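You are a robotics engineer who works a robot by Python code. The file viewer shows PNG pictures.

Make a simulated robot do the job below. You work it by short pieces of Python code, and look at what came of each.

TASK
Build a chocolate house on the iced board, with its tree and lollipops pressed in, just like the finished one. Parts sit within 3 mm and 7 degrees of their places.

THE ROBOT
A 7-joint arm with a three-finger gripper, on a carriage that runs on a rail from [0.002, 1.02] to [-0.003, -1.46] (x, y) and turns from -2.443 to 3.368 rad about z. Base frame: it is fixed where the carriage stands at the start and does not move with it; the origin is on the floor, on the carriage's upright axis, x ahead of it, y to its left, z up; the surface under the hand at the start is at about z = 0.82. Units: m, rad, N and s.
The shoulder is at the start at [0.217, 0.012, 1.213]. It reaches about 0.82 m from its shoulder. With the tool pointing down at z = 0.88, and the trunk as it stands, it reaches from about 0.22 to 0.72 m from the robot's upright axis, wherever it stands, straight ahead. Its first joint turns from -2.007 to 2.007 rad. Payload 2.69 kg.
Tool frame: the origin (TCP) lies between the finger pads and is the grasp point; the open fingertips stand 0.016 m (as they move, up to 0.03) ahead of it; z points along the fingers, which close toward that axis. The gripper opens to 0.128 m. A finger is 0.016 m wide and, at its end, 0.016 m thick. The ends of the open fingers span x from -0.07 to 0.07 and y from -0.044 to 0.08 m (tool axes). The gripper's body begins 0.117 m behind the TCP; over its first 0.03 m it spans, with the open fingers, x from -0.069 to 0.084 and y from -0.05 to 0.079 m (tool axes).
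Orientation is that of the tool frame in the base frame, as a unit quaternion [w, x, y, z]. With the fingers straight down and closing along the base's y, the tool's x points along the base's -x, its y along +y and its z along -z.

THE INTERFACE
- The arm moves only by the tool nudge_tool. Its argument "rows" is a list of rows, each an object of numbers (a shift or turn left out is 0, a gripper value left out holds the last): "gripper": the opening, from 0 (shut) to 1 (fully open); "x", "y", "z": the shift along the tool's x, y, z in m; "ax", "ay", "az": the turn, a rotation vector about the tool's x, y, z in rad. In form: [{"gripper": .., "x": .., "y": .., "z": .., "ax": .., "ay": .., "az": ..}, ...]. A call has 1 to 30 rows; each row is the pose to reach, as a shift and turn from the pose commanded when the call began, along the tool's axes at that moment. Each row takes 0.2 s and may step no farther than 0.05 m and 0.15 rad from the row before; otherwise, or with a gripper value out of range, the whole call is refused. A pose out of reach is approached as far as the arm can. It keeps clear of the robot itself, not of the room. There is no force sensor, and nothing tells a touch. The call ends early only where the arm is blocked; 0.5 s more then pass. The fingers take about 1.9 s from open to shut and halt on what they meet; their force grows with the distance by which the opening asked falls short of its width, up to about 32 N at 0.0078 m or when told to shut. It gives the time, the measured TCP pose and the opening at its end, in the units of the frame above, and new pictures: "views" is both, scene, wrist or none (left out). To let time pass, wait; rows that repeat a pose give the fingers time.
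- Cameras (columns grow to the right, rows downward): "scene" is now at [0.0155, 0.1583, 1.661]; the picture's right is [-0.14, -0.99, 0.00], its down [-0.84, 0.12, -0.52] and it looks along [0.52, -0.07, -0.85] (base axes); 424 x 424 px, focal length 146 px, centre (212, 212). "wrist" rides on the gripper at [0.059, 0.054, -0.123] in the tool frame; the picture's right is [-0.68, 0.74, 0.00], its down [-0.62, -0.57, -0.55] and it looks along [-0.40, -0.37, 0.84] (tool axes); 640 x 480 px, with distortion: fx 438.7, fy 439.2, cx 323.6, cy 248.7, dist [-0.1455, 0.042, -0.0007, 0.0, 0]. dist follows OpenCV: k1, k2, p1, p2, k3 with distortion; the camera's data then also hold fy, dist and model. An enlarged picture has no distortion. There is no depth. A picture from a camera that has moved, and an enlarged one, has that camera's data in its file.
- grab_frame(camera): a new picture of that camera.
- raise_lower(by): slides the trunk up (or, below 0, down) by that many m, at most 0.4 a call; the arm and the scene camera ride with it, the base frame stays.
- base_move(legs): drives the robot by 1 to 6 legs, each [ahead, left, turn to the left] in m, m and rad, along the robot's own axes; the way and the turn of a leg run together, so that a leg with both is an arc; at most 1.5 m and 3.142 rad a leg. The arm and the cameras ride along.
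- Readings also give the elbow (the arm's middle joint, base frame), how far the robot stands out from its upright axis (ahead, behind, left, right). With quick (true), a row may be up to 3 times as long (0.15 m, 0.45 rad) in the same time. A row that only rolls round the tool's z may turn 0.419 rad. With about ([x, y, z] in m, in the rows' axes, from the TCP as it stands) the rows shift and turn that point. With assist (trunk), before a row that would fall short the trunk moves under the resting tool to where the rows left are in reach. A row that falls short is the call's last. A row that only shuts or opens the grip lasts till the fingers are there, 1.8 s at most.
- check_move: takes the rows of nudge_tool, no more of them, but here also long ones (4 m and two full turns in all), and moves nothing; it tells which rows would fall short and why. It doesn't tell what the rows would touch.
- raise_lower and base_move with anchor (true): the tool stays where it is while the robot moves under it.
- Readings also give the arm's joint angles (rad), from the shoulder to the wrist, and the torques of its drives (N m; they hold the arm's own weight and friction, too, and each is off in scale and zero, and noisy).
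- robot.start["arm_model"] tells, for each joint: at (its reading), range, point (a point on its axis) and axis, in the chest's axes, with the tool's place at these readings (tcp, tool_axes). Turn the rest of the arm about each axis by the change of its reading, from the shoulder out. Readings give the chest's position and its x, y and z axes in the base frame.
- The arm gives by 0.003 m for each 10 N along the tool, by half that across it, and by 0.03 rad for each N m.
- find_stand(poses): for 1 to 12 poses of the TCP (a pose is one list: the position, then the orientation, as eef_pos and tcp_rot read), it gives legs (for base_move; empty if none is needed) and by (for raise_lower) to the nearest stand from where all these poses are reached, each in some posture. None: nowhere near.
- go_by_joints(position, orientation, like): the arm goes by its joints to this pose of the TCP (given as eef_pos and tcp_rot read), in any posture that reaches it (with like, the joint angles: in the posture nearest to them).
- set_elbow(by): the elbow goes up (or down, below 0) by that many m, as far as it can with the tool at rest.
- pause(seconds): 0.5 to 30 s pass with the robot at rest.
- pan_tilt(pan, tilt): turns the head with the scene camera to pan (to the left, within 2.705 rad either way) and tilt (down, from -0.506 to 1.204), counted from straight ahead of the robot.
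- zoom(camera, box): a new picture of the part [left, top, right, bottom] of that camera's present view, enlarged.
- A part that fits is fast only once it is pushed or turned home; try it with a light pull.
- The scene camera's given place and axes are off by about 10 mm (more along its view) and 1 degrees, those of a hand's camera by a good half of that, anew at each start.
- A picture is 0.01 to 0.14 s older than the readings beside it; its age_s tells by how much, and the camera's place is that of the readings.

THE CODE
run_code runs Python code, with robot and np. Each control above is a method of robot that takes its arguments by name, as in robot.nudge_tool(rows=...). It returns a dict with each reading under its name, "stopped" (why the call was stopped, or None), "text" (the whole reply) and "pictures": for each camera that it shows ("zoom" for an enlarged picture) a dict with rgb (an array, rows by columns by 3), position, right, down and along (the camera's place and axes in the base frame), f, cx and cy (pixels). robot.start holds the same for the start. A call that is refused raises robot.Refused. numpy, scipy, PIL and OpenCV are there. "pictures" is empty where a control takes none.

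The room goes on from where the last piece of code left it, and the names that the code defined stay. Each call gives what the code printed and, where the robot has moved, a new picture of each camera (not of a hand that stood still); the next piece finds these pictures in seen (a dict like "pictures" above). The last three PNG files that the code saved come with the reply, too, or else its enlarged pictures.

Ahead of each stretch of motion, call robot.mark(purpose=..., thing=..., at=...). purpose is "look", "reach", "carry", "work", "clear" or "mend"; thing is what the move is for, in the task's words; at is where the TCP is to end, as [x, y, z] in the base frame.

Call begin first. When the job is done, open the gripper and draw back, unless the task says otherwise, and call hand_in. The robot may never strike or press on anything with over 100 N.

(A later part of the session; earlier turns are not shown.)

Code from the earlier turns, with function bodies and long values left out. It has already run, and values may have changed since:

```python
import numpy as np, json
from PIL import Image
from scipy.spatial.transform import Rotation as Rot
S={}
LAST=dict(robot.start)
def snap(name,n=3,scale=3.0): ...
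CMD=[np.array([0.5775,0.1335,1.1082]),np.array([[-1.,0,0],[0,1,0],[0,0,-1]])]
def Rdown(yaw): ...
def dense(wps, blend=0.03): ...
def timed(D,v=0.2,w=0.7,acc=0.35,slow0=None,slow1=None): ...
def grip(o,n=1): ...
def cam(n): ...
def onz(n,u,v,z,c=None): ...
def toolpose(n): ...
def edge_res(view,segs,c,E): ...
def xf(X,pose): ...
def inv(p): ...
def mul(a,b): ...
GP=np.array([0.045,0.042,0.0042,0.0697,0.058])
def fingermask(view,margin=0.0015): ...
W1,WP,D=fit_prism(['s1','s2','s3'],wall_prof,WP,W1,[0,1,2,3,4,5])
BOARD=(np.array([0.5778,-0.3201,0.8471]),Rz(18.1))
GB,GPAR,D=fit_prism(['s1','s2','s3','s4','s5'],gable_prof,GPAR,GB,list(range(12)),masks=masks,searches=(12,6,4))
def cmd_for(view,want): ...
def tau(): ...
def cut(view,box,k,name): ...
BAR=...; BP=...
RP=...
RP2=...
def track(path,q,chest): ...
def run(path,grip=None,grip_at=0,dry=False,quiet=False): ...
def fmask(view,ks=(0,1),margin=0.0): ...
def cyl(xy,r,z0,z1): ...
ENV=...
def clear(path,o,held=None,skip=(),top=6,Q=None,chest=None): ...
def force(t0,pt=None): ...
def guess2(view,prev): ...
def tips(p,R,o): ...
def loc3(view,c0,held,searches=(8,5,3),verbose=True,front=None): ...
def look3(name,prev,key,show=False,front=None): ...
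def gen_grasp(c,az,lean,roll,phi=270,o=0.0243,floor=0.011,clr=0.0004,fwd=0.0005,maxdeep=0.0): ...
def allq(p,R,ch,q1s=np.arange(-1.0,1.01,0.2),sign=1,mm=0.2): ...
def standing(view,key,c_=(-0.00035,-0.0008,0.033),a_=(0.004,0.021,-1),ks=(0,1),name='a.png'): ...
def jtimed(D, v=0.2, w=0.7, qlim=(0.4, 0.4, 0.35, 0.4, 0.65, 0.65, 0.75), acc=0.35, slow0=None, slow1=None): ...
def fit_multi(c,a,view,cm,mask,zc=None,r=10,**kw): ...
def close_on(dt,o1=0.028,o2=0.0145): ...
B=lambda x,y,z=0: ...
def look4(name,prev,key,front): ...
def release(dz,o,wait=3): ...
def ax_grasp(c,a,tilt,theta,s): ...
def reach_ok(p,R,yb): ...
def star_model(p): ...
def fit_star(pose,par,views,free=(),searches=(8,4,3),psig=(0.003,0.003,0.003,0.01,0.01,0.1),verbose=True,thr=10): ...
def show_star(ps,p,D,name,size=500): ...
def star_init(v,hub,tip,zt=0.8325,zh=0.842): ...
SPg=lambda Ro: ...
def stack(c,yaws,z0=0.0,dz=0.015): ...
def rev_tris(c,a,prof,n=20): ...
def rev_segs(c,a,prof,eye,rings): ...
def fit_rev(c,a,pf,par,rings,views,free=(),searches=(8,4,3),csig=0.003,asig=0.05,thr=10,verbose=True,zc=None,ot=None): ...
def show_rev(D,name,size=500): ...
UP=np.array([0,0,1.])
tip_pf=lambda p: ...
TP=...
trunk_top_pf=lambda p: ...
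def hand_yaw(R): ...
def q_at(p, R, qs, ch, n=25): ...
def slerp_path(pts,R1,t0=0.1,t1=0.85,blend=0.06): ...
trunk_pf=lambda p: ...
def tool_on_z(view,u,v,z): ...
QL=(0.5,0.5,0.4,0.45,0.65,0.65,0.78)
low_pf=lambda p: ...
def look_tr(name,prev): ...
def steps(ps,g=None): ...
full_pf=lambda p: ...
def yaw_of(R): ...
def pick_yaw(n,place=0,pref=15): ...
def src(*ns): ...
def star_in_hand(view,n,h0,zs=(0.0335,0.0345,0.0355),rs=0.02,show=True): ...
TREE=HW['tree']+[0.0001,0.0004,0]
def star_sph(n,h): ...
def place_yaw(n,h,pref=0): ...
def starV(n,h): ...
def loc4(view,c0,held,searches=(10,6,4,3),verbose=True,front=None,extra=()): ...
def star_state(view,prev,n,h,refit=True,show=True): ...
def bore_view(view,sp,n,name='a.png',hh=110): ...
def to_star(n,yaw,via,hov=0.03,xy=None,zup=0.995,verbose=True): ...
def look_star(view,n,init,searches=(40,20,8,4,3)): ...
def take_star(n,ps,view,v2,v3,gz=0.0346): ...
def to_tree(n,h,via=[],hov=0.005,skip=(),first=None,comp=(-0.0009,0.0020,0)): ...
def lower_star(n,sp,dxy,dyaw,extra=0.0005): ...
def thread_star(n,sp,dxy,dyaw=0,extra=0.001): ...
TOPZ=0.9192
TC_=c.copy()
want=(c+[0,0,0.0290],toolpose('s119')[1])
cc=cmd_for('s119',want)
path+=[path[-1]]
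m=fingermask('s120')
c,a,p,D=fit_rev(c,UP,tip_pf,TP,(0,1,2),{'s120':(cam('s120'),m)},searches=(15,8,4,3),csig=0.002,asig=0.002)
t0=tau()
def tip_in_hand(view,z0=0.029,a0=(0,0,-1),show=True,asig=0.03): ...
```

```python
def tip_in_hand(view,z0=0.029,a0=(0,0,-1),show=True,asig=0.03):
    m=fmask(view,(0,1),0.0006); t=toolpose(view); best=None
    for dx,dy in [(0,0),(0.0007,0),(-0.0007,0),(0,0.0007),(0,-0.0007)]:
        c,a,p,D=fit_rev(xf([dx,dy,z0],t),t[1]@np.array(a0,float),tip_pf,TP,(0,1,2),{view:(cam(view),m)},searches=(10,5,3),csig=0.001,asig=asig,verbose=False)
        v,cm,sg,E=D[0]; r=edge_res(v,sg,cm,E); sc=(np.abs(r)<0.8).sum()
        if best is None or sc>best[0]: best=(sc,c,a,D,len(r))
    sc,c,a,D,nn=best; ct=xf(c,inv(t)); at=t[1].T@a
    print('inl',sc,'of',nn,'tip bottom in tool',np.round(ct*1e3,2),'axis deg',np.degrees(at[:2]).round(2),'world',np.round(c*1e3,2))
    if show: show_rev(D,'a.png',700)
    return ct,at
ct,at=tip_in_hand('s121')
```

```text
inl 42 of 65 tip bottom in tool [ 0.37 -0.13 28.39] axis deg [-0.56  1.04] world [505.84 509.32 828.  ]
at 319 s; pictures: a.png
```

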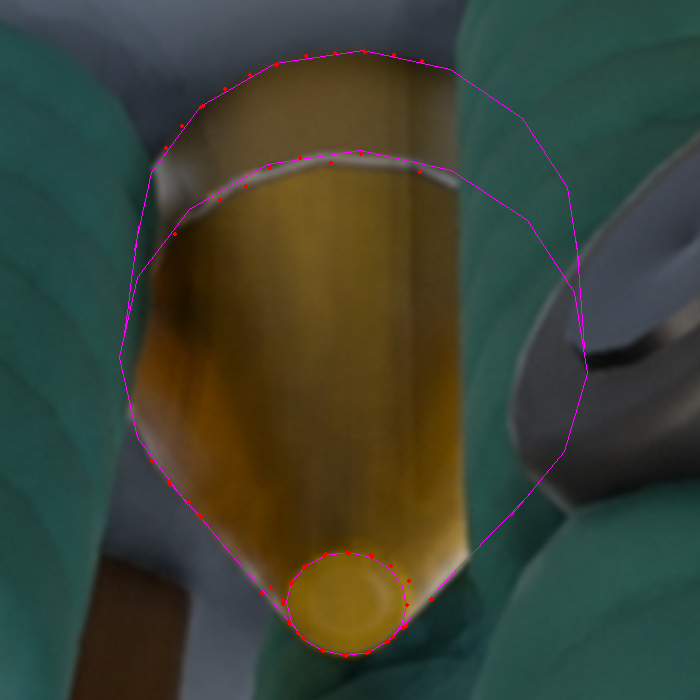

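```python
CH=np.array(LAST['chest position']); q0=np.array(LAST['joint angles']); p0=CMD[0].copy()
ph=np.r_[TREE[:2],TOPZ+0.006+0.029]+[-0.0008,0.0020,0]
D=slerp_path([(*np.r_[p0[:2],0.955],0.05),(*np.r_[ph[:2],0.99],0.03),ph],Rdown(0),t0=0.12,t1=0.85)
for k in(1,1.07,1.14,1.21,1.3):
    path=jtimed(D,v=0.24,w=0.72,qlim=np.array(QL)*k,acc=0.42*k,slow0=(0.012,0.06),slow1=(0.010,0.045)); path+=[path[-1]]
    if len(path)<=30: break
run(path,dry=True); qe,e,Q=track(path,q0,CH); clear(path,LAST['opening'],held=np.array([[0,0,0.021,0.0085]]),Q=Q,chest=CH,top=8,skip=('tip',))
print(np.round(np.array([p for p,R in path])*1e3).astype(int).tolist())
```

```text
30 rows; every row is in reach | my ik err 0.0 end q [ 1.16 -0.45  0.75  1.27 -0.37  1.33 -1.09] min|q6| 1.02 margin 0.61 max step [0.1  0.08 0.09 0.1  0.04 0.1  0.09]
  clear: hand-cleat2 3 (row 0, z21), held-trunk 4 (row 28, z21), held-tray 6 (row 0, z21), hand-tray 7 (row 0, z21), hand-rack 8 (row 0, z21), hand-trunk 9 (row 28, z21), held-cleat2 9 (row 0, z21), held-table 11 (row 0, z21)
[[505, 511, 863], [505, 511, 881], [505, 510, 916], [504, 493, 947], [503, 468, 956], [502, 443, 958], [500, 416, 959], [499, 386, 960], [497, 353, 961], [495, 317, 963], [493, 277, 964], [491, 231, 966], [488, 185, 968], [486, 139, 970], [483, 92, 972], [481, 46, 973], [478, -1, 975], [476, -47, 977], [473, -94, 979], [471, -140, 981], [468, -186, 983], [466, -231, 984], [464, -268, 986], [463, -299, 987], [461, -326, 988], [460, -352, 988], [459, -370, 972], [459, -370, 960], [459, -370, 954], [459, -370, 954]]
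at 319 s; pictures: scene, wrist
```

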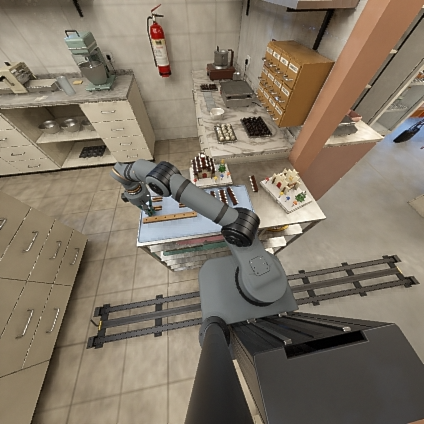

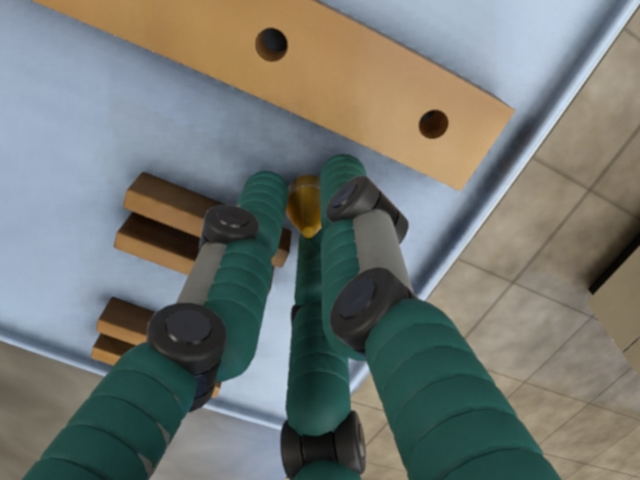

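```python
robot.mark(purpose='carry',thing='yellow tree tip',at=[float(TREE[0]),float(TREE[1]),0.939])
run(path); ENV.pop('tip',None)
A_=np.linspace(0,2*np.pi,12,endpoint=False); TIPV=np.r_[np.c_[0.009*np.cos(A_),0.009*np.sin(A_),0*A_+0.029],np.c_[0.009*np.cos(A_),0.009*np.sin(A_),0*A_+0.019],[[0,0,0.002]]]
def tip_state(view,prev):
    snap(view); E=loc4(view,guess2(view,prev),TIPV); ct,at=tip_in_hand(view); t=toolpose(view)
    print('tool - tree',np.round((t[0]-TREE)*1e3,2),'tip bottom - tree',np.round((xf(ct,t)-TREE)*1e3,2)); return ct,at
ct,at=tip_state('s122','s116'); Image.fromarray(S['s122']['rgb']).resize((1440,1080)).save('b.png')
```

```text
run t 325.6 eef [ 0.4589 -0.3703  0.9538] eef-cmd mm [ 0.1 -0.8 -0.4] rot deg [-0.11  0.    0.11] open 0.0164 stopped None
   q [1.159, -0.438, 0.747, 1.26, -0.377, 1.335, -1.096] tau [0.05, 0.52, -14.3, -5.86, 0.09, 0.07, -0.09] base [0.0025, 0.0691, 0.003] chest [-0.0016, 0.0667, 1.1137]
loc4 n 184 med 0.08 inl 0.98 -cmd [ 0.55 -2.25 -0.07] -readings [ 0.09 -0.65  0.33] deg [-0.16 -0.03  0.12] sd [0.09 0.26 0.09]
inl 49 of 63 tip bottom in tool [ 0.35 -0.09 28.92] axis deg [-1.17  0.93] world [ 458.99 -371.96  925.22]
tool - tree [ -0.25  -0.25 107.36] tip bottom - tree [-0.59 -0.42 78.45]
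at 326 s; pictures: scene, wrist, a.png, b.png
```

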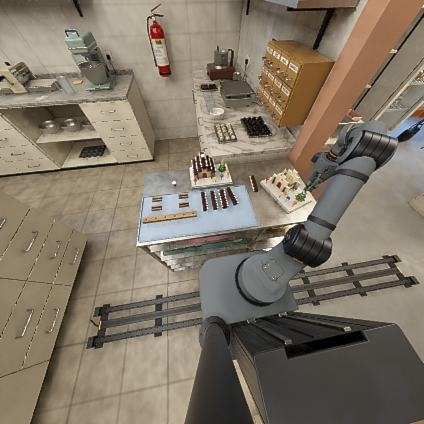

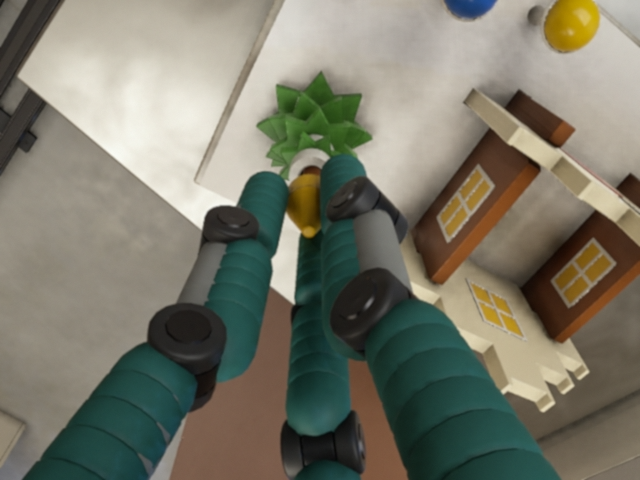

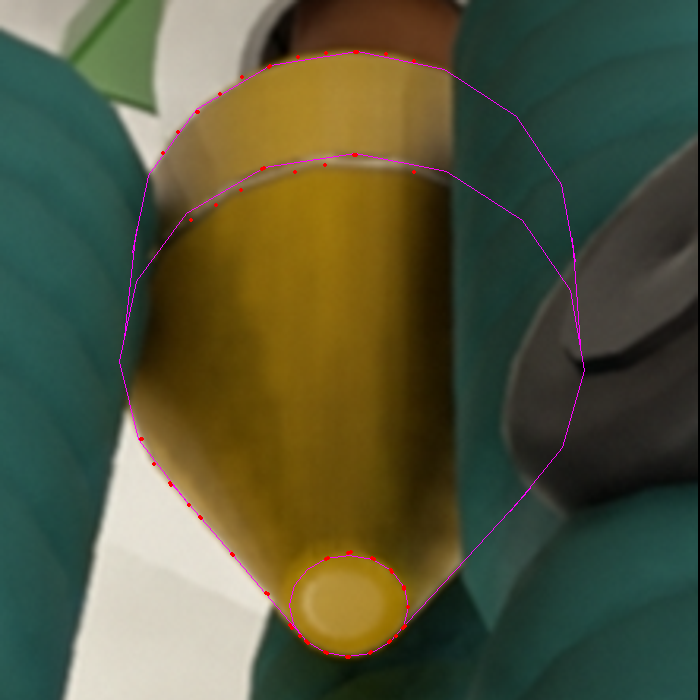

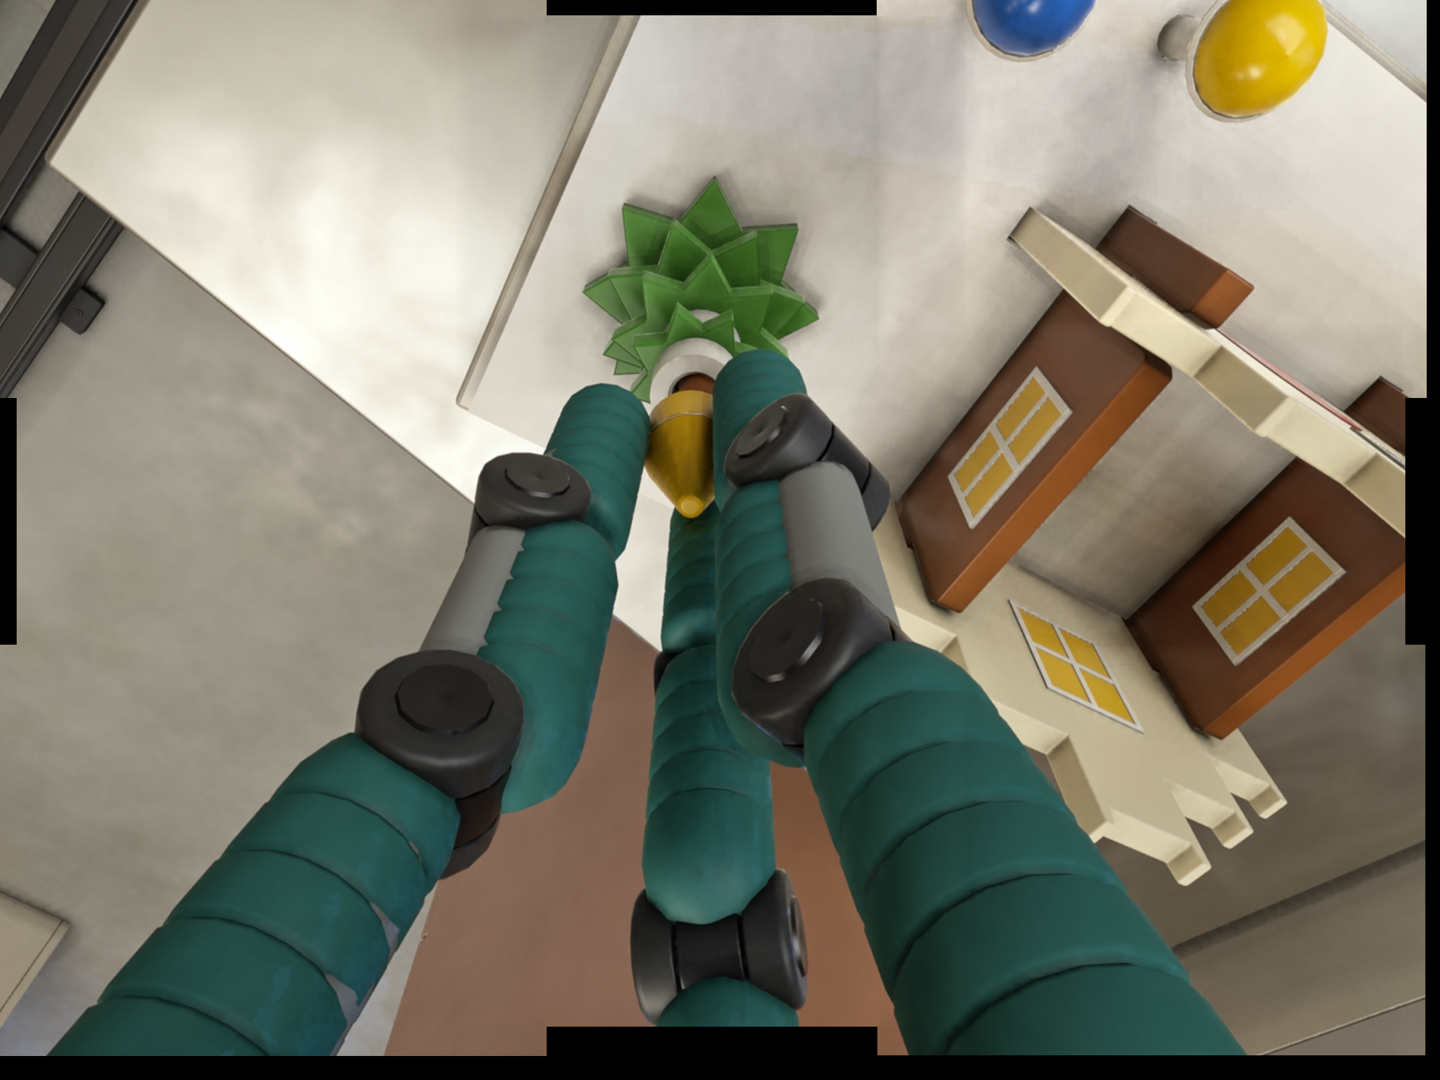

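```python
d=np.array([0.0008,0.0001,-0.0140]); p0=CMD[0].copy(); t0=tau(); T0=t0
steps([p0+d*[min(1,0.4+2*f),min(1,0.4+2*f),f] for f in (0.2,0.42,0.62,0.82,1,1)]); print(force(t0))
ct,at=tip_state('s123','s122')
```

```text
steps t 327.0 eef [ 0.4599 -0.37    0.9429] eef-cmd mm [ 0.3 -0.6  2.7] rot deg [-0.23 -0.11  0.23] open 0.0164 stopped None
   q [1.162, -0.443, 0.764, 1.281, -0.36, 1.288, -1.079] tau [0.81, 0.08, -12.55, -4.43, 0.1, -0.15, -0.01] base [0.0025, 0.0691, 0.003] chest [-0.002, 0.0671, 1.1138]
[-0.  -0.1  4.3]
loc4 n 176 med 0.08 inl 0.99 -cmd [ 0.36 -1.79  2.65] -readings [-0.05 -0.88  0.62] deg [-0.28 -0.14  0.17] sd [0.08 0.2  0.09]
inl 46 of 64 tip bottom in tool [ 0.33 -0.12 28.97] axis deg [-1.17  0.93] world [ 459.68 -371.49  913.87]
tool - tree [ 0.36  0.31 96.07] tip bottom - tree [ 0.1   0.04 67.1 ]
at 327 s; pictures: scene, wrist, a.png
```

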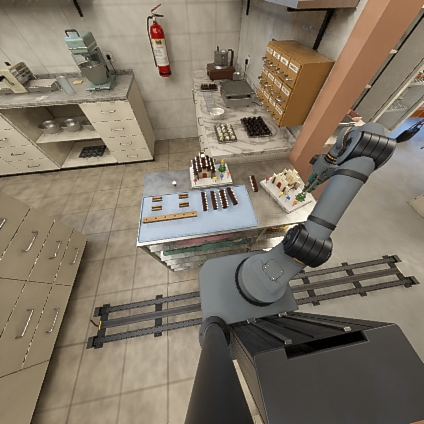

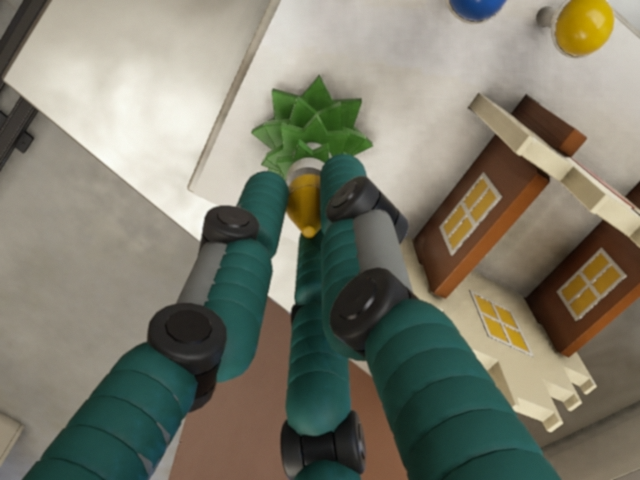

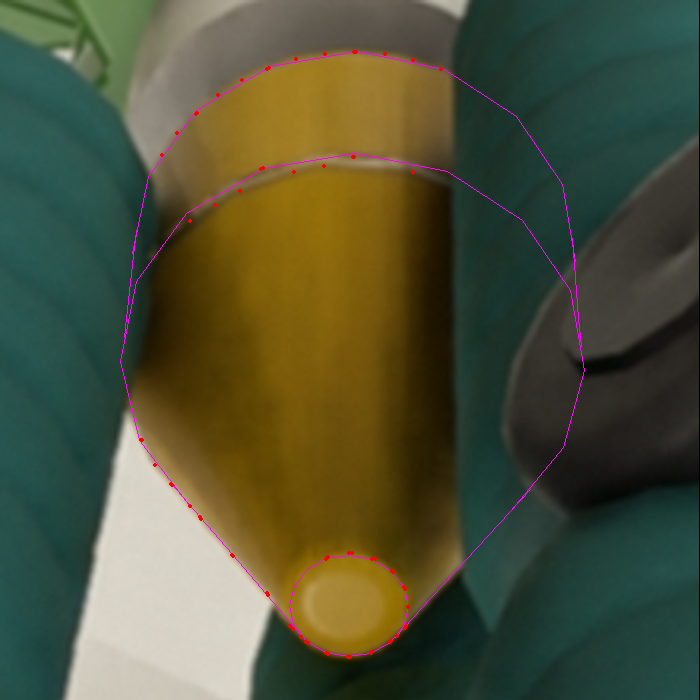

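```python
robot.mark(purpose='work',thing='yellow tree tip',at=[float(TREE[0]),float(TREE[1]),0.939])
p0=CMD[0].copy(); d=np.array([0,0,-0.0050])
steps([p0+d*f for f in (0.35,0.7,1,1,1)]); print(force(T0))
ct,at=tip_state('s124','s123')
```

```text
steps t 328.0 eef [ 0.459  -0.3703  0.9374] eef-cmd mm [-0.6 -0.9  2.2] rot deg [-0.23 -0.23  0.11] open 0.0164 stopped None
   q [1.164, -0.447, 0.77, 1.288, -0.354, 1.272, -1.072] tau [0.52, 0.36, -11.86, -3.97, 0.06, -0.07, -0.04] base [0.0025, 0.0691, 0.003] chest [-0.0021, 0.0672, 1.1138]
[ 0.5 -0.2  5.7]
loc4 n 175 med 0.08 inl 0.98 -cmd [ 0.29 -1.88  3.4 ] -readings [-0.1  -0.89  1.56] deg [-0.3  -0.18  0.15] sd [0.07 0.21 0.09]
inl 45 of 65 tip bottom in tool [ 0.29 -0.29 29.35] axis deg [-1.48  0.93] world [ 459.68 -371.76  909.25]
tool - tree [ 0.29  0.22 91.83] tip bottom - tree [ 0.1  -0.23 62.48]
at 328 s; pictures: scene, wrist, a.png
```

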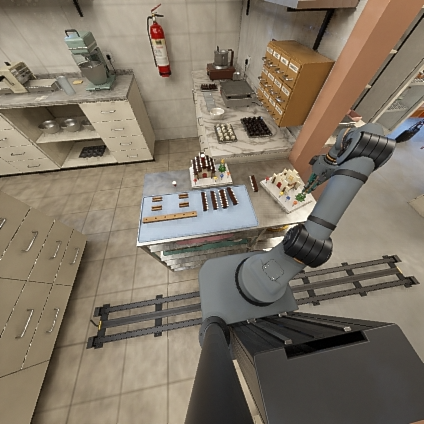

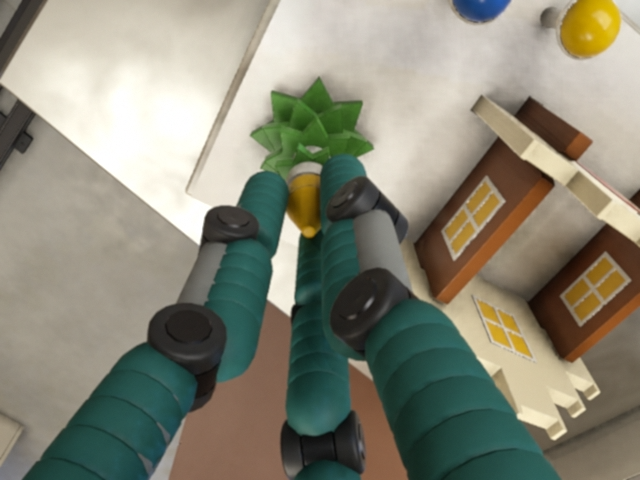

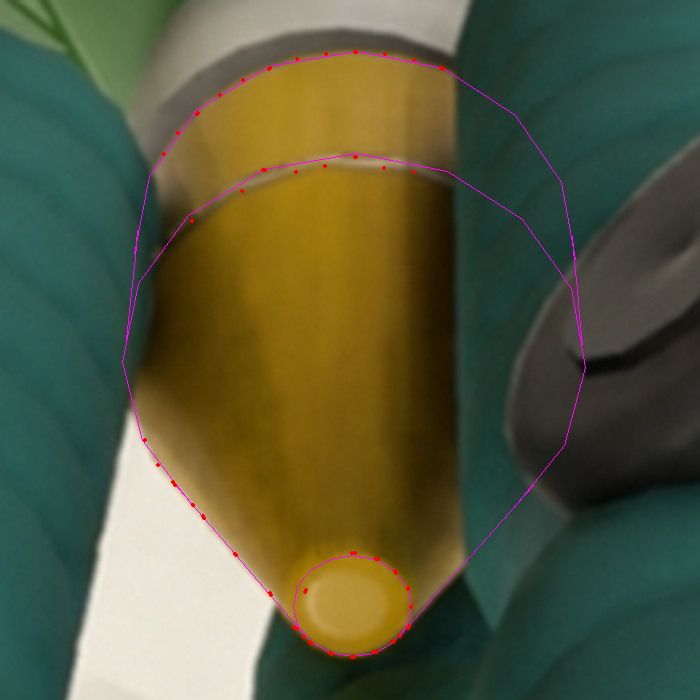

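```python
p0=CMD[0].copy(); d=np.array([0,0,-0.0035])
steps([p0+d*f for f in (0.5,1,1,1)]); print(force(T0))
ct,at=tip_state('s125','s124')
```

```text
steps t 328.9 eef [ 0.459  -0.3702  0.937 ] eef-cmd mm [-0.6 -0.8  5.3] rot deg [-0.34 -0.23  0.11] open 0.0164 stopped None
   q [1.166, -0.447, 0.77, 1.29, -0.353, 1.265, -1.068] tau [0.48, 0.19, -9.41, -2.81, 0.02, -0.06, -0.08] base [0.0025, 0.0691, 0.003] chest [-0.0006, 0.0693, 1.1128]
[ 0.3 -0.2 11.2]
loc4 n 176 med 0.09 inl 0.98 -cmd [ 0.28 -1.87  6.54] -readings [ 0.23 -1.26  1.04] deg [-0.43 -0.32  0.12] sd [0.07 0.21 0.09]
inl 47 of 64 tip bottom in tool [ 0.37 -0.2  29.1 ] axis deg [-1.51  0.83] world [ 459.66 -371.72  909.14]
tool - tree [ 0.28  0.23 91.47] tip bottom - tree [ 0.08 -0.19 62.37]
at 329 s; pictures: scene, wrist, a.png
```

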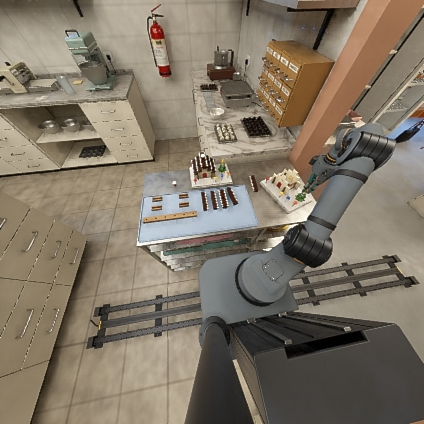

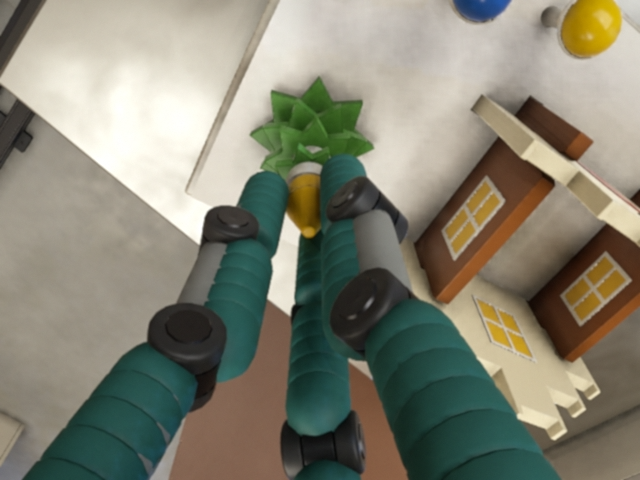

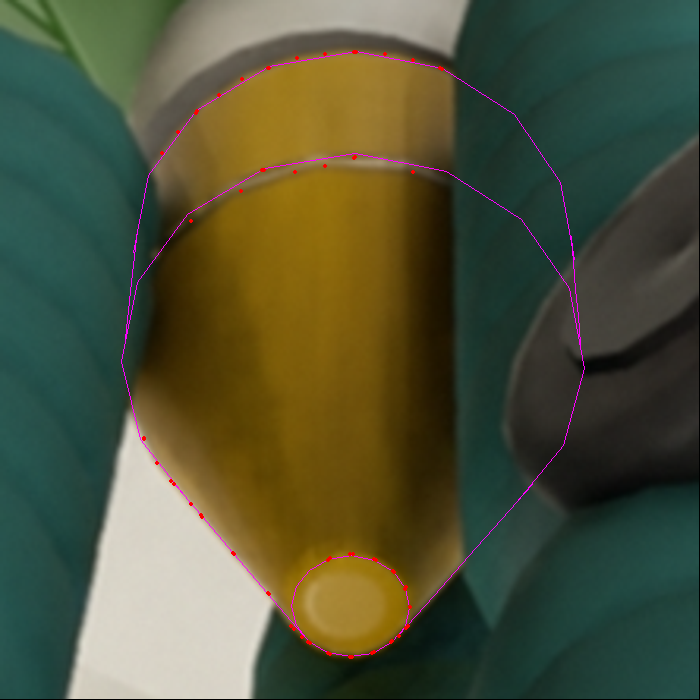

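```python
p0=CMD[0].copy(); d=np.array([0,0,0.0080])
steps([p0+d*f for f in (0.45,0.8,1,1,1)]); print(force(T0))
ct,at=tip_state('s126','s125')
```

```text
steps t 330.1 eef [ 0.4591 -0.3703  0.9374] eef-cmd mm [-0.5 -0.9 -2.3] rot deg [-0.11  0.    0.23] open 0.0164 stopped None
   q [1.162, -0.443, 0.768, 1.286, -0.356, 1.278, -1.075] tau [0.19, 0.5, -15.18, -6.34, -0.07, 0.08, -0.1] base [0.0025, 0.0691, 0.003] chest [0.0005, 0.0678, 1.114]
[ 0.2  0.1 -2. ]
loc4 n 174 med 0.08 inl 0.99 -cmd [ 0.32 -1.91 -1.05] -readings [ 1.07 -0.7   0.4 ] deg [-0.19 -0.04  0.15] sd [0.07 0.21 0.09]
inl 48 of 66 tip bottom in tool [ 0.36 -0.24 29.17] axis deg [-1.57  0.84] world [ 459.56 -371.67  909.48]
tool - tree [ 0.32  0.19 91.88] tip bottom - tree [-0.02 -0.14 62.71]
at 330 s; pictures: scene, wrist, a.png
```

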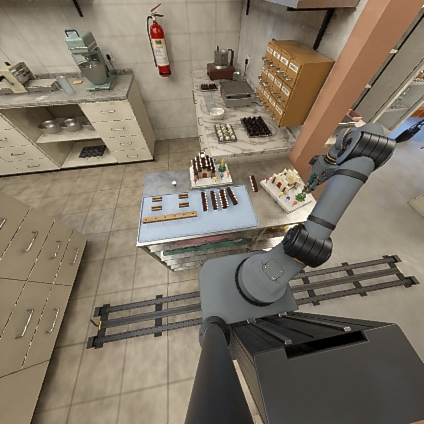

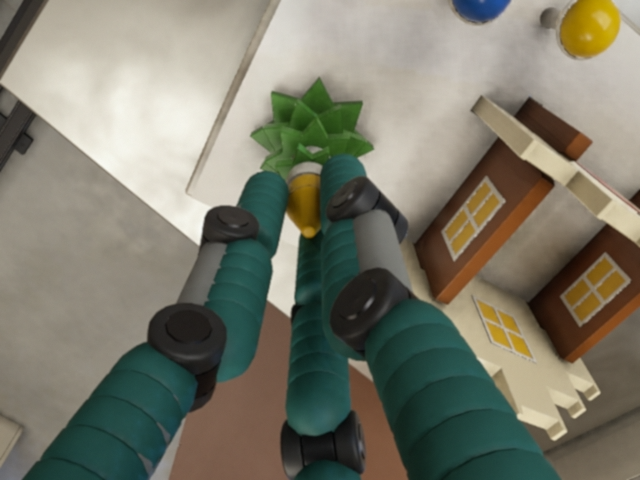

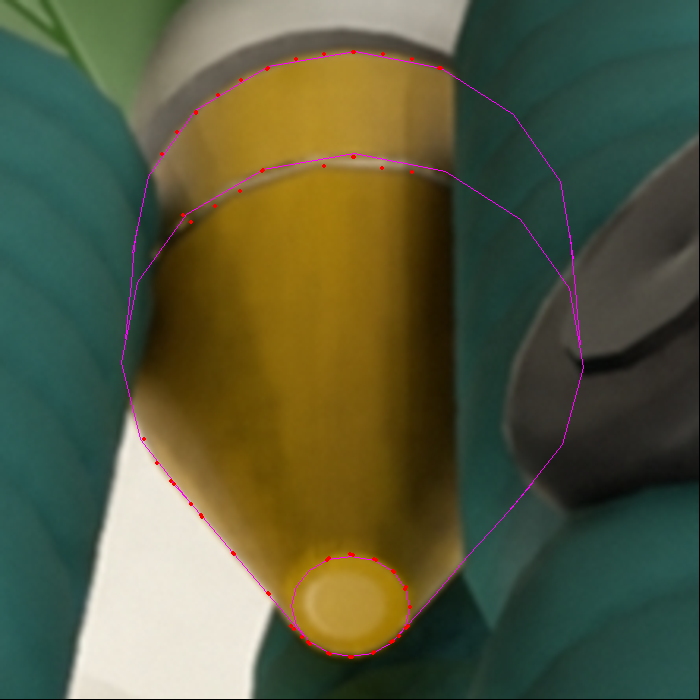

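```python
robot.mark(purpose='clear',thing='yellow tree tip',at=[float(TREE[0]),float(TREE[1]),0.99])
release(-0.0014,0.030,2)
snap('s127'); E=loc4('s127',guess2('s127','s126'),TIPV)
c,a,p,D=fit_rev(TREE+[0,0,0.0628],UP,tip_pf,TP,(0,1,2),{'s127':(cam('s127'),fmask('s127',(0,1),0.0006))},searches=(10,5,3),csig=0.001,asig=0.02); show_rev(D,'a.png',600)
print((c-TREE)*1e3, (toolpose('s127')[0]-TREE)*1e3)
ENV['ttip']=cyl(TREE,0.0085,0.9096,0.9358)
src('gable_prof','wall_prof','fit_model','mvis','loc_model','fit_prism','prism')
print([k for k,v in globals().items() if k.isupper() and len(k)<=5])
```

```text
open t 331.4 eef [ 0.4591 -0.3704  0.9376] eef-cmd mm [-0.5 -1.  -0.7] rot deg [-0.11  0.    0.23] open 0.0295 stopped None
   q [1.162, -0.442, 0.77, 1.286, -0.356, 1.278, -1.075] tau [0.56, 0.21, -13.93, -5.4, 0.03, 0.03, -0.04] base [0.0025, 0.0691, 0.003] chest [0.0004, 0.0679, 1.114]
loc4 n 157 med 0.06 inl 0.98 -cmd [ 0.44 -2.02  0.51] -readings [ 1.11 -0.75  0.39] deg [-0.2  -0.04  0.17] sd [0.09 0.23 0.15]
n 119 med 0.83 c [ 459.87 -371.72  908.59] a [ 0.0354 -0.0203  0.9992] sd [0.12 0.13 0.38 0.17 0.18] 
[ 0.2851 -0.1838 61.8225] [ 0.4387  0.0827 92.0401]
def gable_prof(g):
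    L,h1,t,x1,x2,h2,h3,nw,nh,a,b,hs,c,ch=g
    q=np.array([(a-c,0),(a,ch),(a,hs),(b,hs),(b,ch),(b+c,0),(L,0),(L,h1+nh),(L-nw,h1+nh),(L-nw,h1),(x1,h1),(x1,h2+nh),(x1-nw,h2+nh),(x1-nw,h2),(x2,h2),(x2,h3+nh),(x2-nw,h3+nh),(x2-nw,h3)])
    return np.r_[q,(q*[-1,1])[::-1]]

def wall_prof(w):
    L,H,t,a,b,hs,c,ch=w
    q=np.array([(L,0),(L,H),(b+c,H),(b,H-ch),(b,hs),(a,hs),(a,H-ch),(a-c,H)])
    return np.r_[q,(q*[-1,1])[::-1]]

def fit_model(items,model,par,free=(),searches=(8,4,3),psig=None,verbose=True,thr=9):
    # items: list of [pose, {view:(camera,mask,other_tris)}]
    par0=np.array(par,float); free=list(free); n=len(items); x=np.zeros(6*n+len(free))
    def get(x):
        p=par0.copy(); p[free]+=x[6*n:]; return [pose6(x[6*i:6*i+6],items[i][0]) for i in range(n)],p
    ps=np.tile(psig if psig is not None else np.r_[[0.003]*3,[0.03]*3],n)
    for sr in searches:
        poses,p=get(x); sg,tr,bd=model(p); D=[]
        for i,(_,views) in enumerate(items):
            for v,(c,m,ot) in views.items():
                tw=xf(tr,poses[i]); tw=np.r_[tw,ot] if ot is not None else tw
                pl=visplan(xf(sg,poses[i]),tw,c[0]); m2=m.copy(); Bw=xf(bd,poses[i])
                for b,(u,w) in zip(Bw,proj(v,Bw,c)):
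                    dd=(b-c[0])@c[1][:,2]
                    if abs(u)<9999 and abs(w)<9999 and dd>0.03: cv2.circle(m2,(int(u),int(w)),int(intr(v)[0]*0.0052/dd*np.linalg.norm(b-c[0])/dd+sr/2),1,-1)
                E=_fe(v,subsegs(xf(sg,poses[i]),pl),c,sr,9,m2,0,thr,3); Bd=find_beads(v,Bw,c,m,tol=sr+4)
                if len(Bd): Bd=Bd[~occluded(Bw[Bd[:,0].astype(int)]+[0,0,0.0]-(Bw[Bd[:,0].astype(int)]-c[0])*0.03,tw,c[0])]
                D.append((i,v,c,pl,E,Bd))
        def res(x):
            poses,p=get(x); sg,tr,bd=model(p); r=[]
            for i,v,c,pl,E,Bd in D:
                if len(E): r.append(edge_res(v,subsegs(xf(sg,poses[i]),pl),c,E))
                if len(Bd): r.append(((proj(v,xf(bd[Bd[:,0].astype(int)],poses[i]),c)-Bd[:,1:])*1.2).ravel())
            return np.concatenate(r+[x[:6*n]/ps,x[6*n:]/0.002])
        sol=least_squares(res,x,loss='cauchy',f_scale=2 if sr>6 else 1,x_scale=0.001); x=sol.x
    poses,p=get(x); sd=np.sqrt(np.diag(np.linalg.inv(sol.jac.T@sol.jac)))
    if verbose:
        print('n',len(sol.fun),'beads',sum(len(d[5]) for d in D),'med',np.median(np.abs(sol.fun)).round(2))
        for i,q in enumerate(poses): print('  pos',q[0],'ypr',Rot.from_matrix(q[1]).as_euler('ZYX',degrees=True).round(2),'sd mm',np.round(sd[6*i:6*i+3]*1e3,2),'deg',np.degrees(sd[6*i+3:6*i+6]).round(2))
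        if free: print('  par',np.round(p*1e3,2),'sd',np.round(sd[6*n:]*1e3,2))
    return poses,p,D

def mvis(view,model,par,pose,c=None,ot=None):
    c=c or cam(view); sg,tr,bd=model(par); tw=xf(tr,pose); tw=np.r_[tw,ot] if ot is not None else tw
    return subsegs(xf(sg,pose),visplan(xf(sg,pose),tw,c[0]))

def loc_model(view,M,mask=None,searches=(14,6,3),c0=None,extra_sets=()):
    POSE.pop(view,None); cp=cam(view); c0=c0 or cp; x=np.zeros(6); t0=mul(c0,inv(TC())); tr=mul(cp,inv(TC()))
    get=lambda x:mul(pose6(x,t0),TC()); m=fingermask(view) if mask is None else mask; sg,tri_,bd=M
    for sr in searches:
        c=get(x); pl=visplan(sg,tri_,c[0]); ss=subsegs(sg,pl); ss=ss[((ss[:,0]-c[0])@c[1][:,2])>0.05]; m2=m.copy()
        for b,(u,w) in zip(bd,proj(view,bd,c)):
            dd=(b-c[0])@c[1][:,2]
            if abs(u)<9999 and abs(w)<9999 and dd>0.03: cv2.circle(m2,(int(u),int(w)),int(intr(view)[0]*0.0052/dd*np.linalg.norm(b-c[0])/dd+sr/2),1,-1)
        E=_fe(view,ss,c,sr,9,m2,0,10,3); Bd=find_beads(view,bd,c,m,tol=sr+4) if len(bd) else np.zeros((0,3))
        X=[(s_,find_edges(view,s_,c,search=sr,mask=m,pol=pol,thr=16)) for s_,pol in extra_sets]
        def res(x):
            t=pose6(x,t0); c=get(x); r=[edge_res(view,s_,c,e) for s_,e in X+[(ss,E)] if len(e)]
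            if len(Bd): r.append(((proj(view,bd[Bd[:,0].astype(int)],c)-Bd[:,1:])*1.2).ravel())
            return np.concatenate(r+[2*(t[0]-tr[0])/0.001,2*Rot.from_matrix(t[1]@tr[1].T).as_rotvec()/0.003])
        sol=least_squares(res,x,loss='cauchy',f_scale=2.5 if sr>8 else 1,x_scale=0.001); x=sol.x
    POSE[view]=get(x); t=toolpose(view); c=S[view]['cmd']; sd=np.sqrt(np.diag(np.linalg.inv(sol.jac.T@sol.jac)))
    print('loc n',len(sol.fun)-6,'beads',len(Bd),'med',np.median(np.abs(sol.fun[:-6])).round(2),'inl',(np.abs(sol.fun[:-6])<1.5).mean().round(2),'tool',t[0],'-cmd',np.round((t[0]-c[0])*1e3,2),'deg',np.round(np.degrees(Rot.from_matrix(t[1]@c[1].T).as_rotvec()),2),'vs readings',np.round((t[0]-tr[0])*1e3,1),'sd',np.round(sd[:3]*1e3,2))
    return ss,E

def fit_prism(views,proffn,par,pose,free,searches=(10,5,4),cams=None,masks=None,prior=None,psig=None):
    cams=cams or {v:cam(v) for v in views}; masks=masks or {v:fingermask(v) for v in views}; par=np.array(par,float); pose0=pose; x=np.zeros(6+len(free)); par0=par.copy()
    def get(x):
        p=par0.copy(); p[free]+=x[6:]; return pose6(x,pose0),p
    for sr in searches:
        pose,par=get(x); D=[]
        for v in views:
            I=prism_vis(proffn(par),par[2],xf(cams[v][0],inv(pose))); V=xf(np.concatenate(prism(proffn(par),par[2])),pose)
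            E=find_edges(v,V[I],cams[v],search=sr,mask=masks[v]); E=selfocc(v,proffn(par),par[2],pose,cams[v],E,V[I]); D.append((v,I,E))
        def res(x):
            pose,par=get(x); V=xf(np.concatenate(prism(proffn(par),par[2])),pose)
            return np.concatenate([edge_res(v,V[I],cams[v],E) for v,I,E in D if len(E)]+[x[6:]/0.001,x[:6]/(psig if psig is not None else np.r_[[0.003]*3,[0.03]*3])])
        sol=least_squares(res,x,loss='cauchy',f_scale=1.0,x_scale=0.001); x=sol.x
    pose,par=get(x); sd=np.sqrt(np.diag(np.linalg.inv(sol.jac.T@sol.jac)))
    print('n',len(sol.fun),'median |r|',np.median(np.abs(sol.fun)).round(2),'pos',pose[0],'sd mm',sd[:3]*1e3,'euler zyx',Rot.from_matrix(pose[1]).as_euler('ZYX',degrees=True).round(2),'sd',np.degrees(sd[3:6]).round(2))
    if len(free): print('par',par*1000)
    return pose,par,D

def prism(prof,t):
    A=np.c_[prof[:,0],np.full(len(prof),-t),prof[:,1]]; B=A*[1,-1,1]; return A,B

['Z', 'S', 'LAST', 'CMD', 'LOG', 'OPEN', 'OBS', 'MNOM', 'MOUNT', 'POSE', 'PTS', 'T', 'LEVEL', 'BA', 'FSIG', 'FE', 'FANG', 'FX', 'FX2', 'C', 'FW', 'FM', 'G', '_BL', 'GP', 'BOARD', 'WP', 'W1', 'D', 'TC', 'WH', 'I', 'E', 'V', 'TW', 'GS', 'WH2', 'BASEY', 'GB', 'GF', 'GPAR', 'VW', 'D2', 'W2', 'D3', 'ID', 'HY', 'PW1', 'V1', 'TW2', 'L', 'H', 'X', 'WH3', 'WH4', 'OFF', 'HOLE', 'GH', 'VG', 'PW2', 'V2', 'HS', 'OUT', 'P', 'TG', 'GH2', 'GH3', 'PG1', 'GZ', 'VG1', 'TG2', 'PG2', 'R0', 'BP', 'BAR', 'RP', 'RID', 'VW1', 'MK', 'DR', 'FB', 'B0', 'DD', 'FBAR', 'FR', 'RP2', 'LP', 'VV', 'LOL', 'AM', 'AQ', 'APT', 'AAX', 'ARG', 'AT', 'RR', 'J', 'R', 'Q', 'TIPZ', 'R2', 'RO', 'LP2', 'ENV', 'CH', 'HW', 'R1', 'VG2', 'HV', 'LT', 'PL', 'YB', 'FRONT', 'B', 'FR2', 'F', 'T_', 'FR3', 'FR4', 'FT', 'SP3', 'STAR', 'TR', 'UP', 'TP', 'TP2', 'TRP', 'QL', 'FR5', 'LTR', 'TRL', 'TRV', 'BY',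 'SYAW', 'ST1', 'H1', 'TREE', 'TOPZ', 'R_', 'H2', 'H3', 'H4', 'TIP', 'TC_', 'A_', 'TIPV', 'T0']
at 331 s; pictures: scene, wrist, a.png
```

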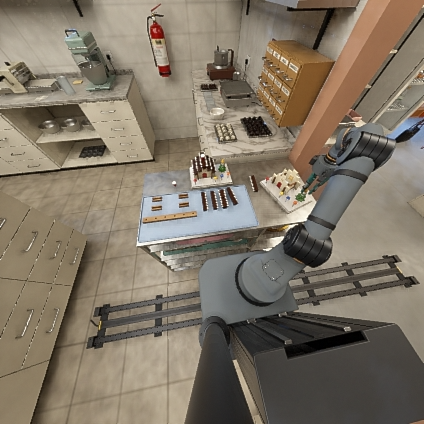

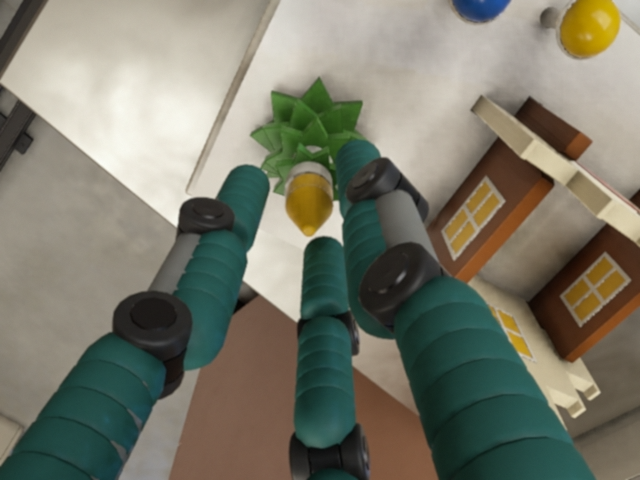

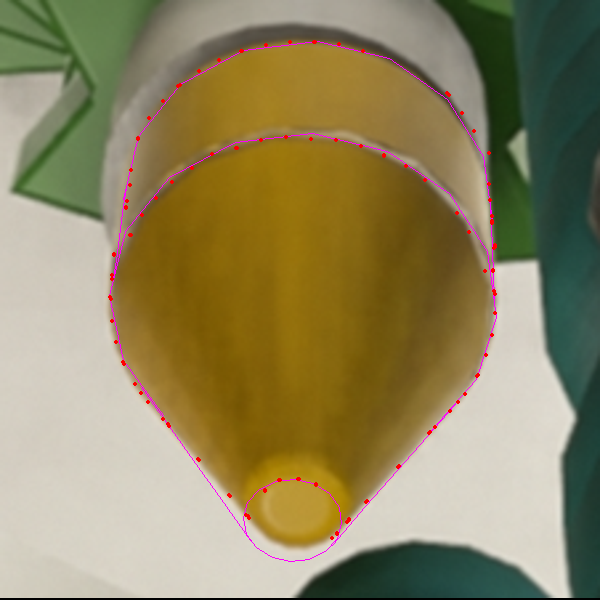

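```python
c,a,p,D=fit_rev(TREE+[0,0,0.0628],UP,tip_pf,TP,(0,1,2),{'s127':(cam('s127'),fmask('s127',(0,1),0.0006))},searches=(4,3),csig=0.001,asig=0.002); print((c-TREE)*1e3)
print('GPAR',np.array(GPAR)*1e3); print('GP',np.array(GP)*1e3 if len(np.shape(GP))==1 else type(GP)); print('WP',np.array(WP)*1e3); print('BP',np.array(BP)*1e3); print('RP',np.array(RP)*1e3,np.array(RP2)*1e3)
for nm in('PW1','PW2','PG1','PG2'):
    p_=mul(inv(BOARD),globals()[nm]); print(nm,np.round(p_[0]*1e3,2),Rot.from_matrix(p_[1]).as_euler('ZYX',degrees=True).round(2))
print(BAR if not isinstance(BAR,dict) else {k:(np.round(v[0],4),round(yaw_of(v[1]),1)) for k,v in BAR.items()})
cut('s110',(1300,200,2160,1400),1.2,'a.png'); cut('s92',(0,800,1400,1620),1.0,'b.png')
```

```text
n 128 med 0.73 c [ 459.57 -371.42  909.82] a [0.0086 0.0146 0.9999] sd [0.12 0.12 0.32 0.07 0.12] 
[-0.0146  0.1086 63.0459]
GPAR [ 69.4453  64.7256   3.8887  42.2172  15.7599  84.9393 105.7923   2.9376   5.0767  40.4335  50.2219  31.5313   1.2      4.    ]
GP [45.0482 42.1919  4.5197 70.2208 58.8575]
WP [57.6806 57.3141  3.8397 37.2571 46.7525 29.9726  1.2     4.    ]
BP [65.8751 21.3953 10.5    29.5977 21.277  13.6477 37.3233 46.7974  3.9137 27.086  15.0416 12.0084]
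RP [65.9358 11.     10.2    18.9643 22.689   0.     37.3233 46.7974  3.9137 17.1549 22.5867 12.0188] [65.9358 10.9589 10.1399 18.9643 22.535   0.     36.4    46.6     3.     17.1549 22.7031 12.0188]
PW1 [-45.05   0.    -7.  ] [90.  0.  0.]
PW2 [45.05 -0.   -7.  ] [90.  0.  0.]
PG1 [-0.11 42.18 -9.39] [-0.26  0.3  -0.01]
PG2 [  0.18 -42.25  -9.41] [179.88   0.25   0.15]
{'B1': (array([0.5375, 0.2104, 0.8281]), np.float64(179.8)), 'B2': (array([0.537 , 0.1512, 0.8279]), np.float64(179.7)), 'B3': (array([0.5489, 0.0346, 0.8274]), np.float64(-172.3)), 'B4': (array([ 0.6299, -0.1566,  0.8231]), np.float64(-5.2))}
at 331 s; pictures: a.png, b.png
```

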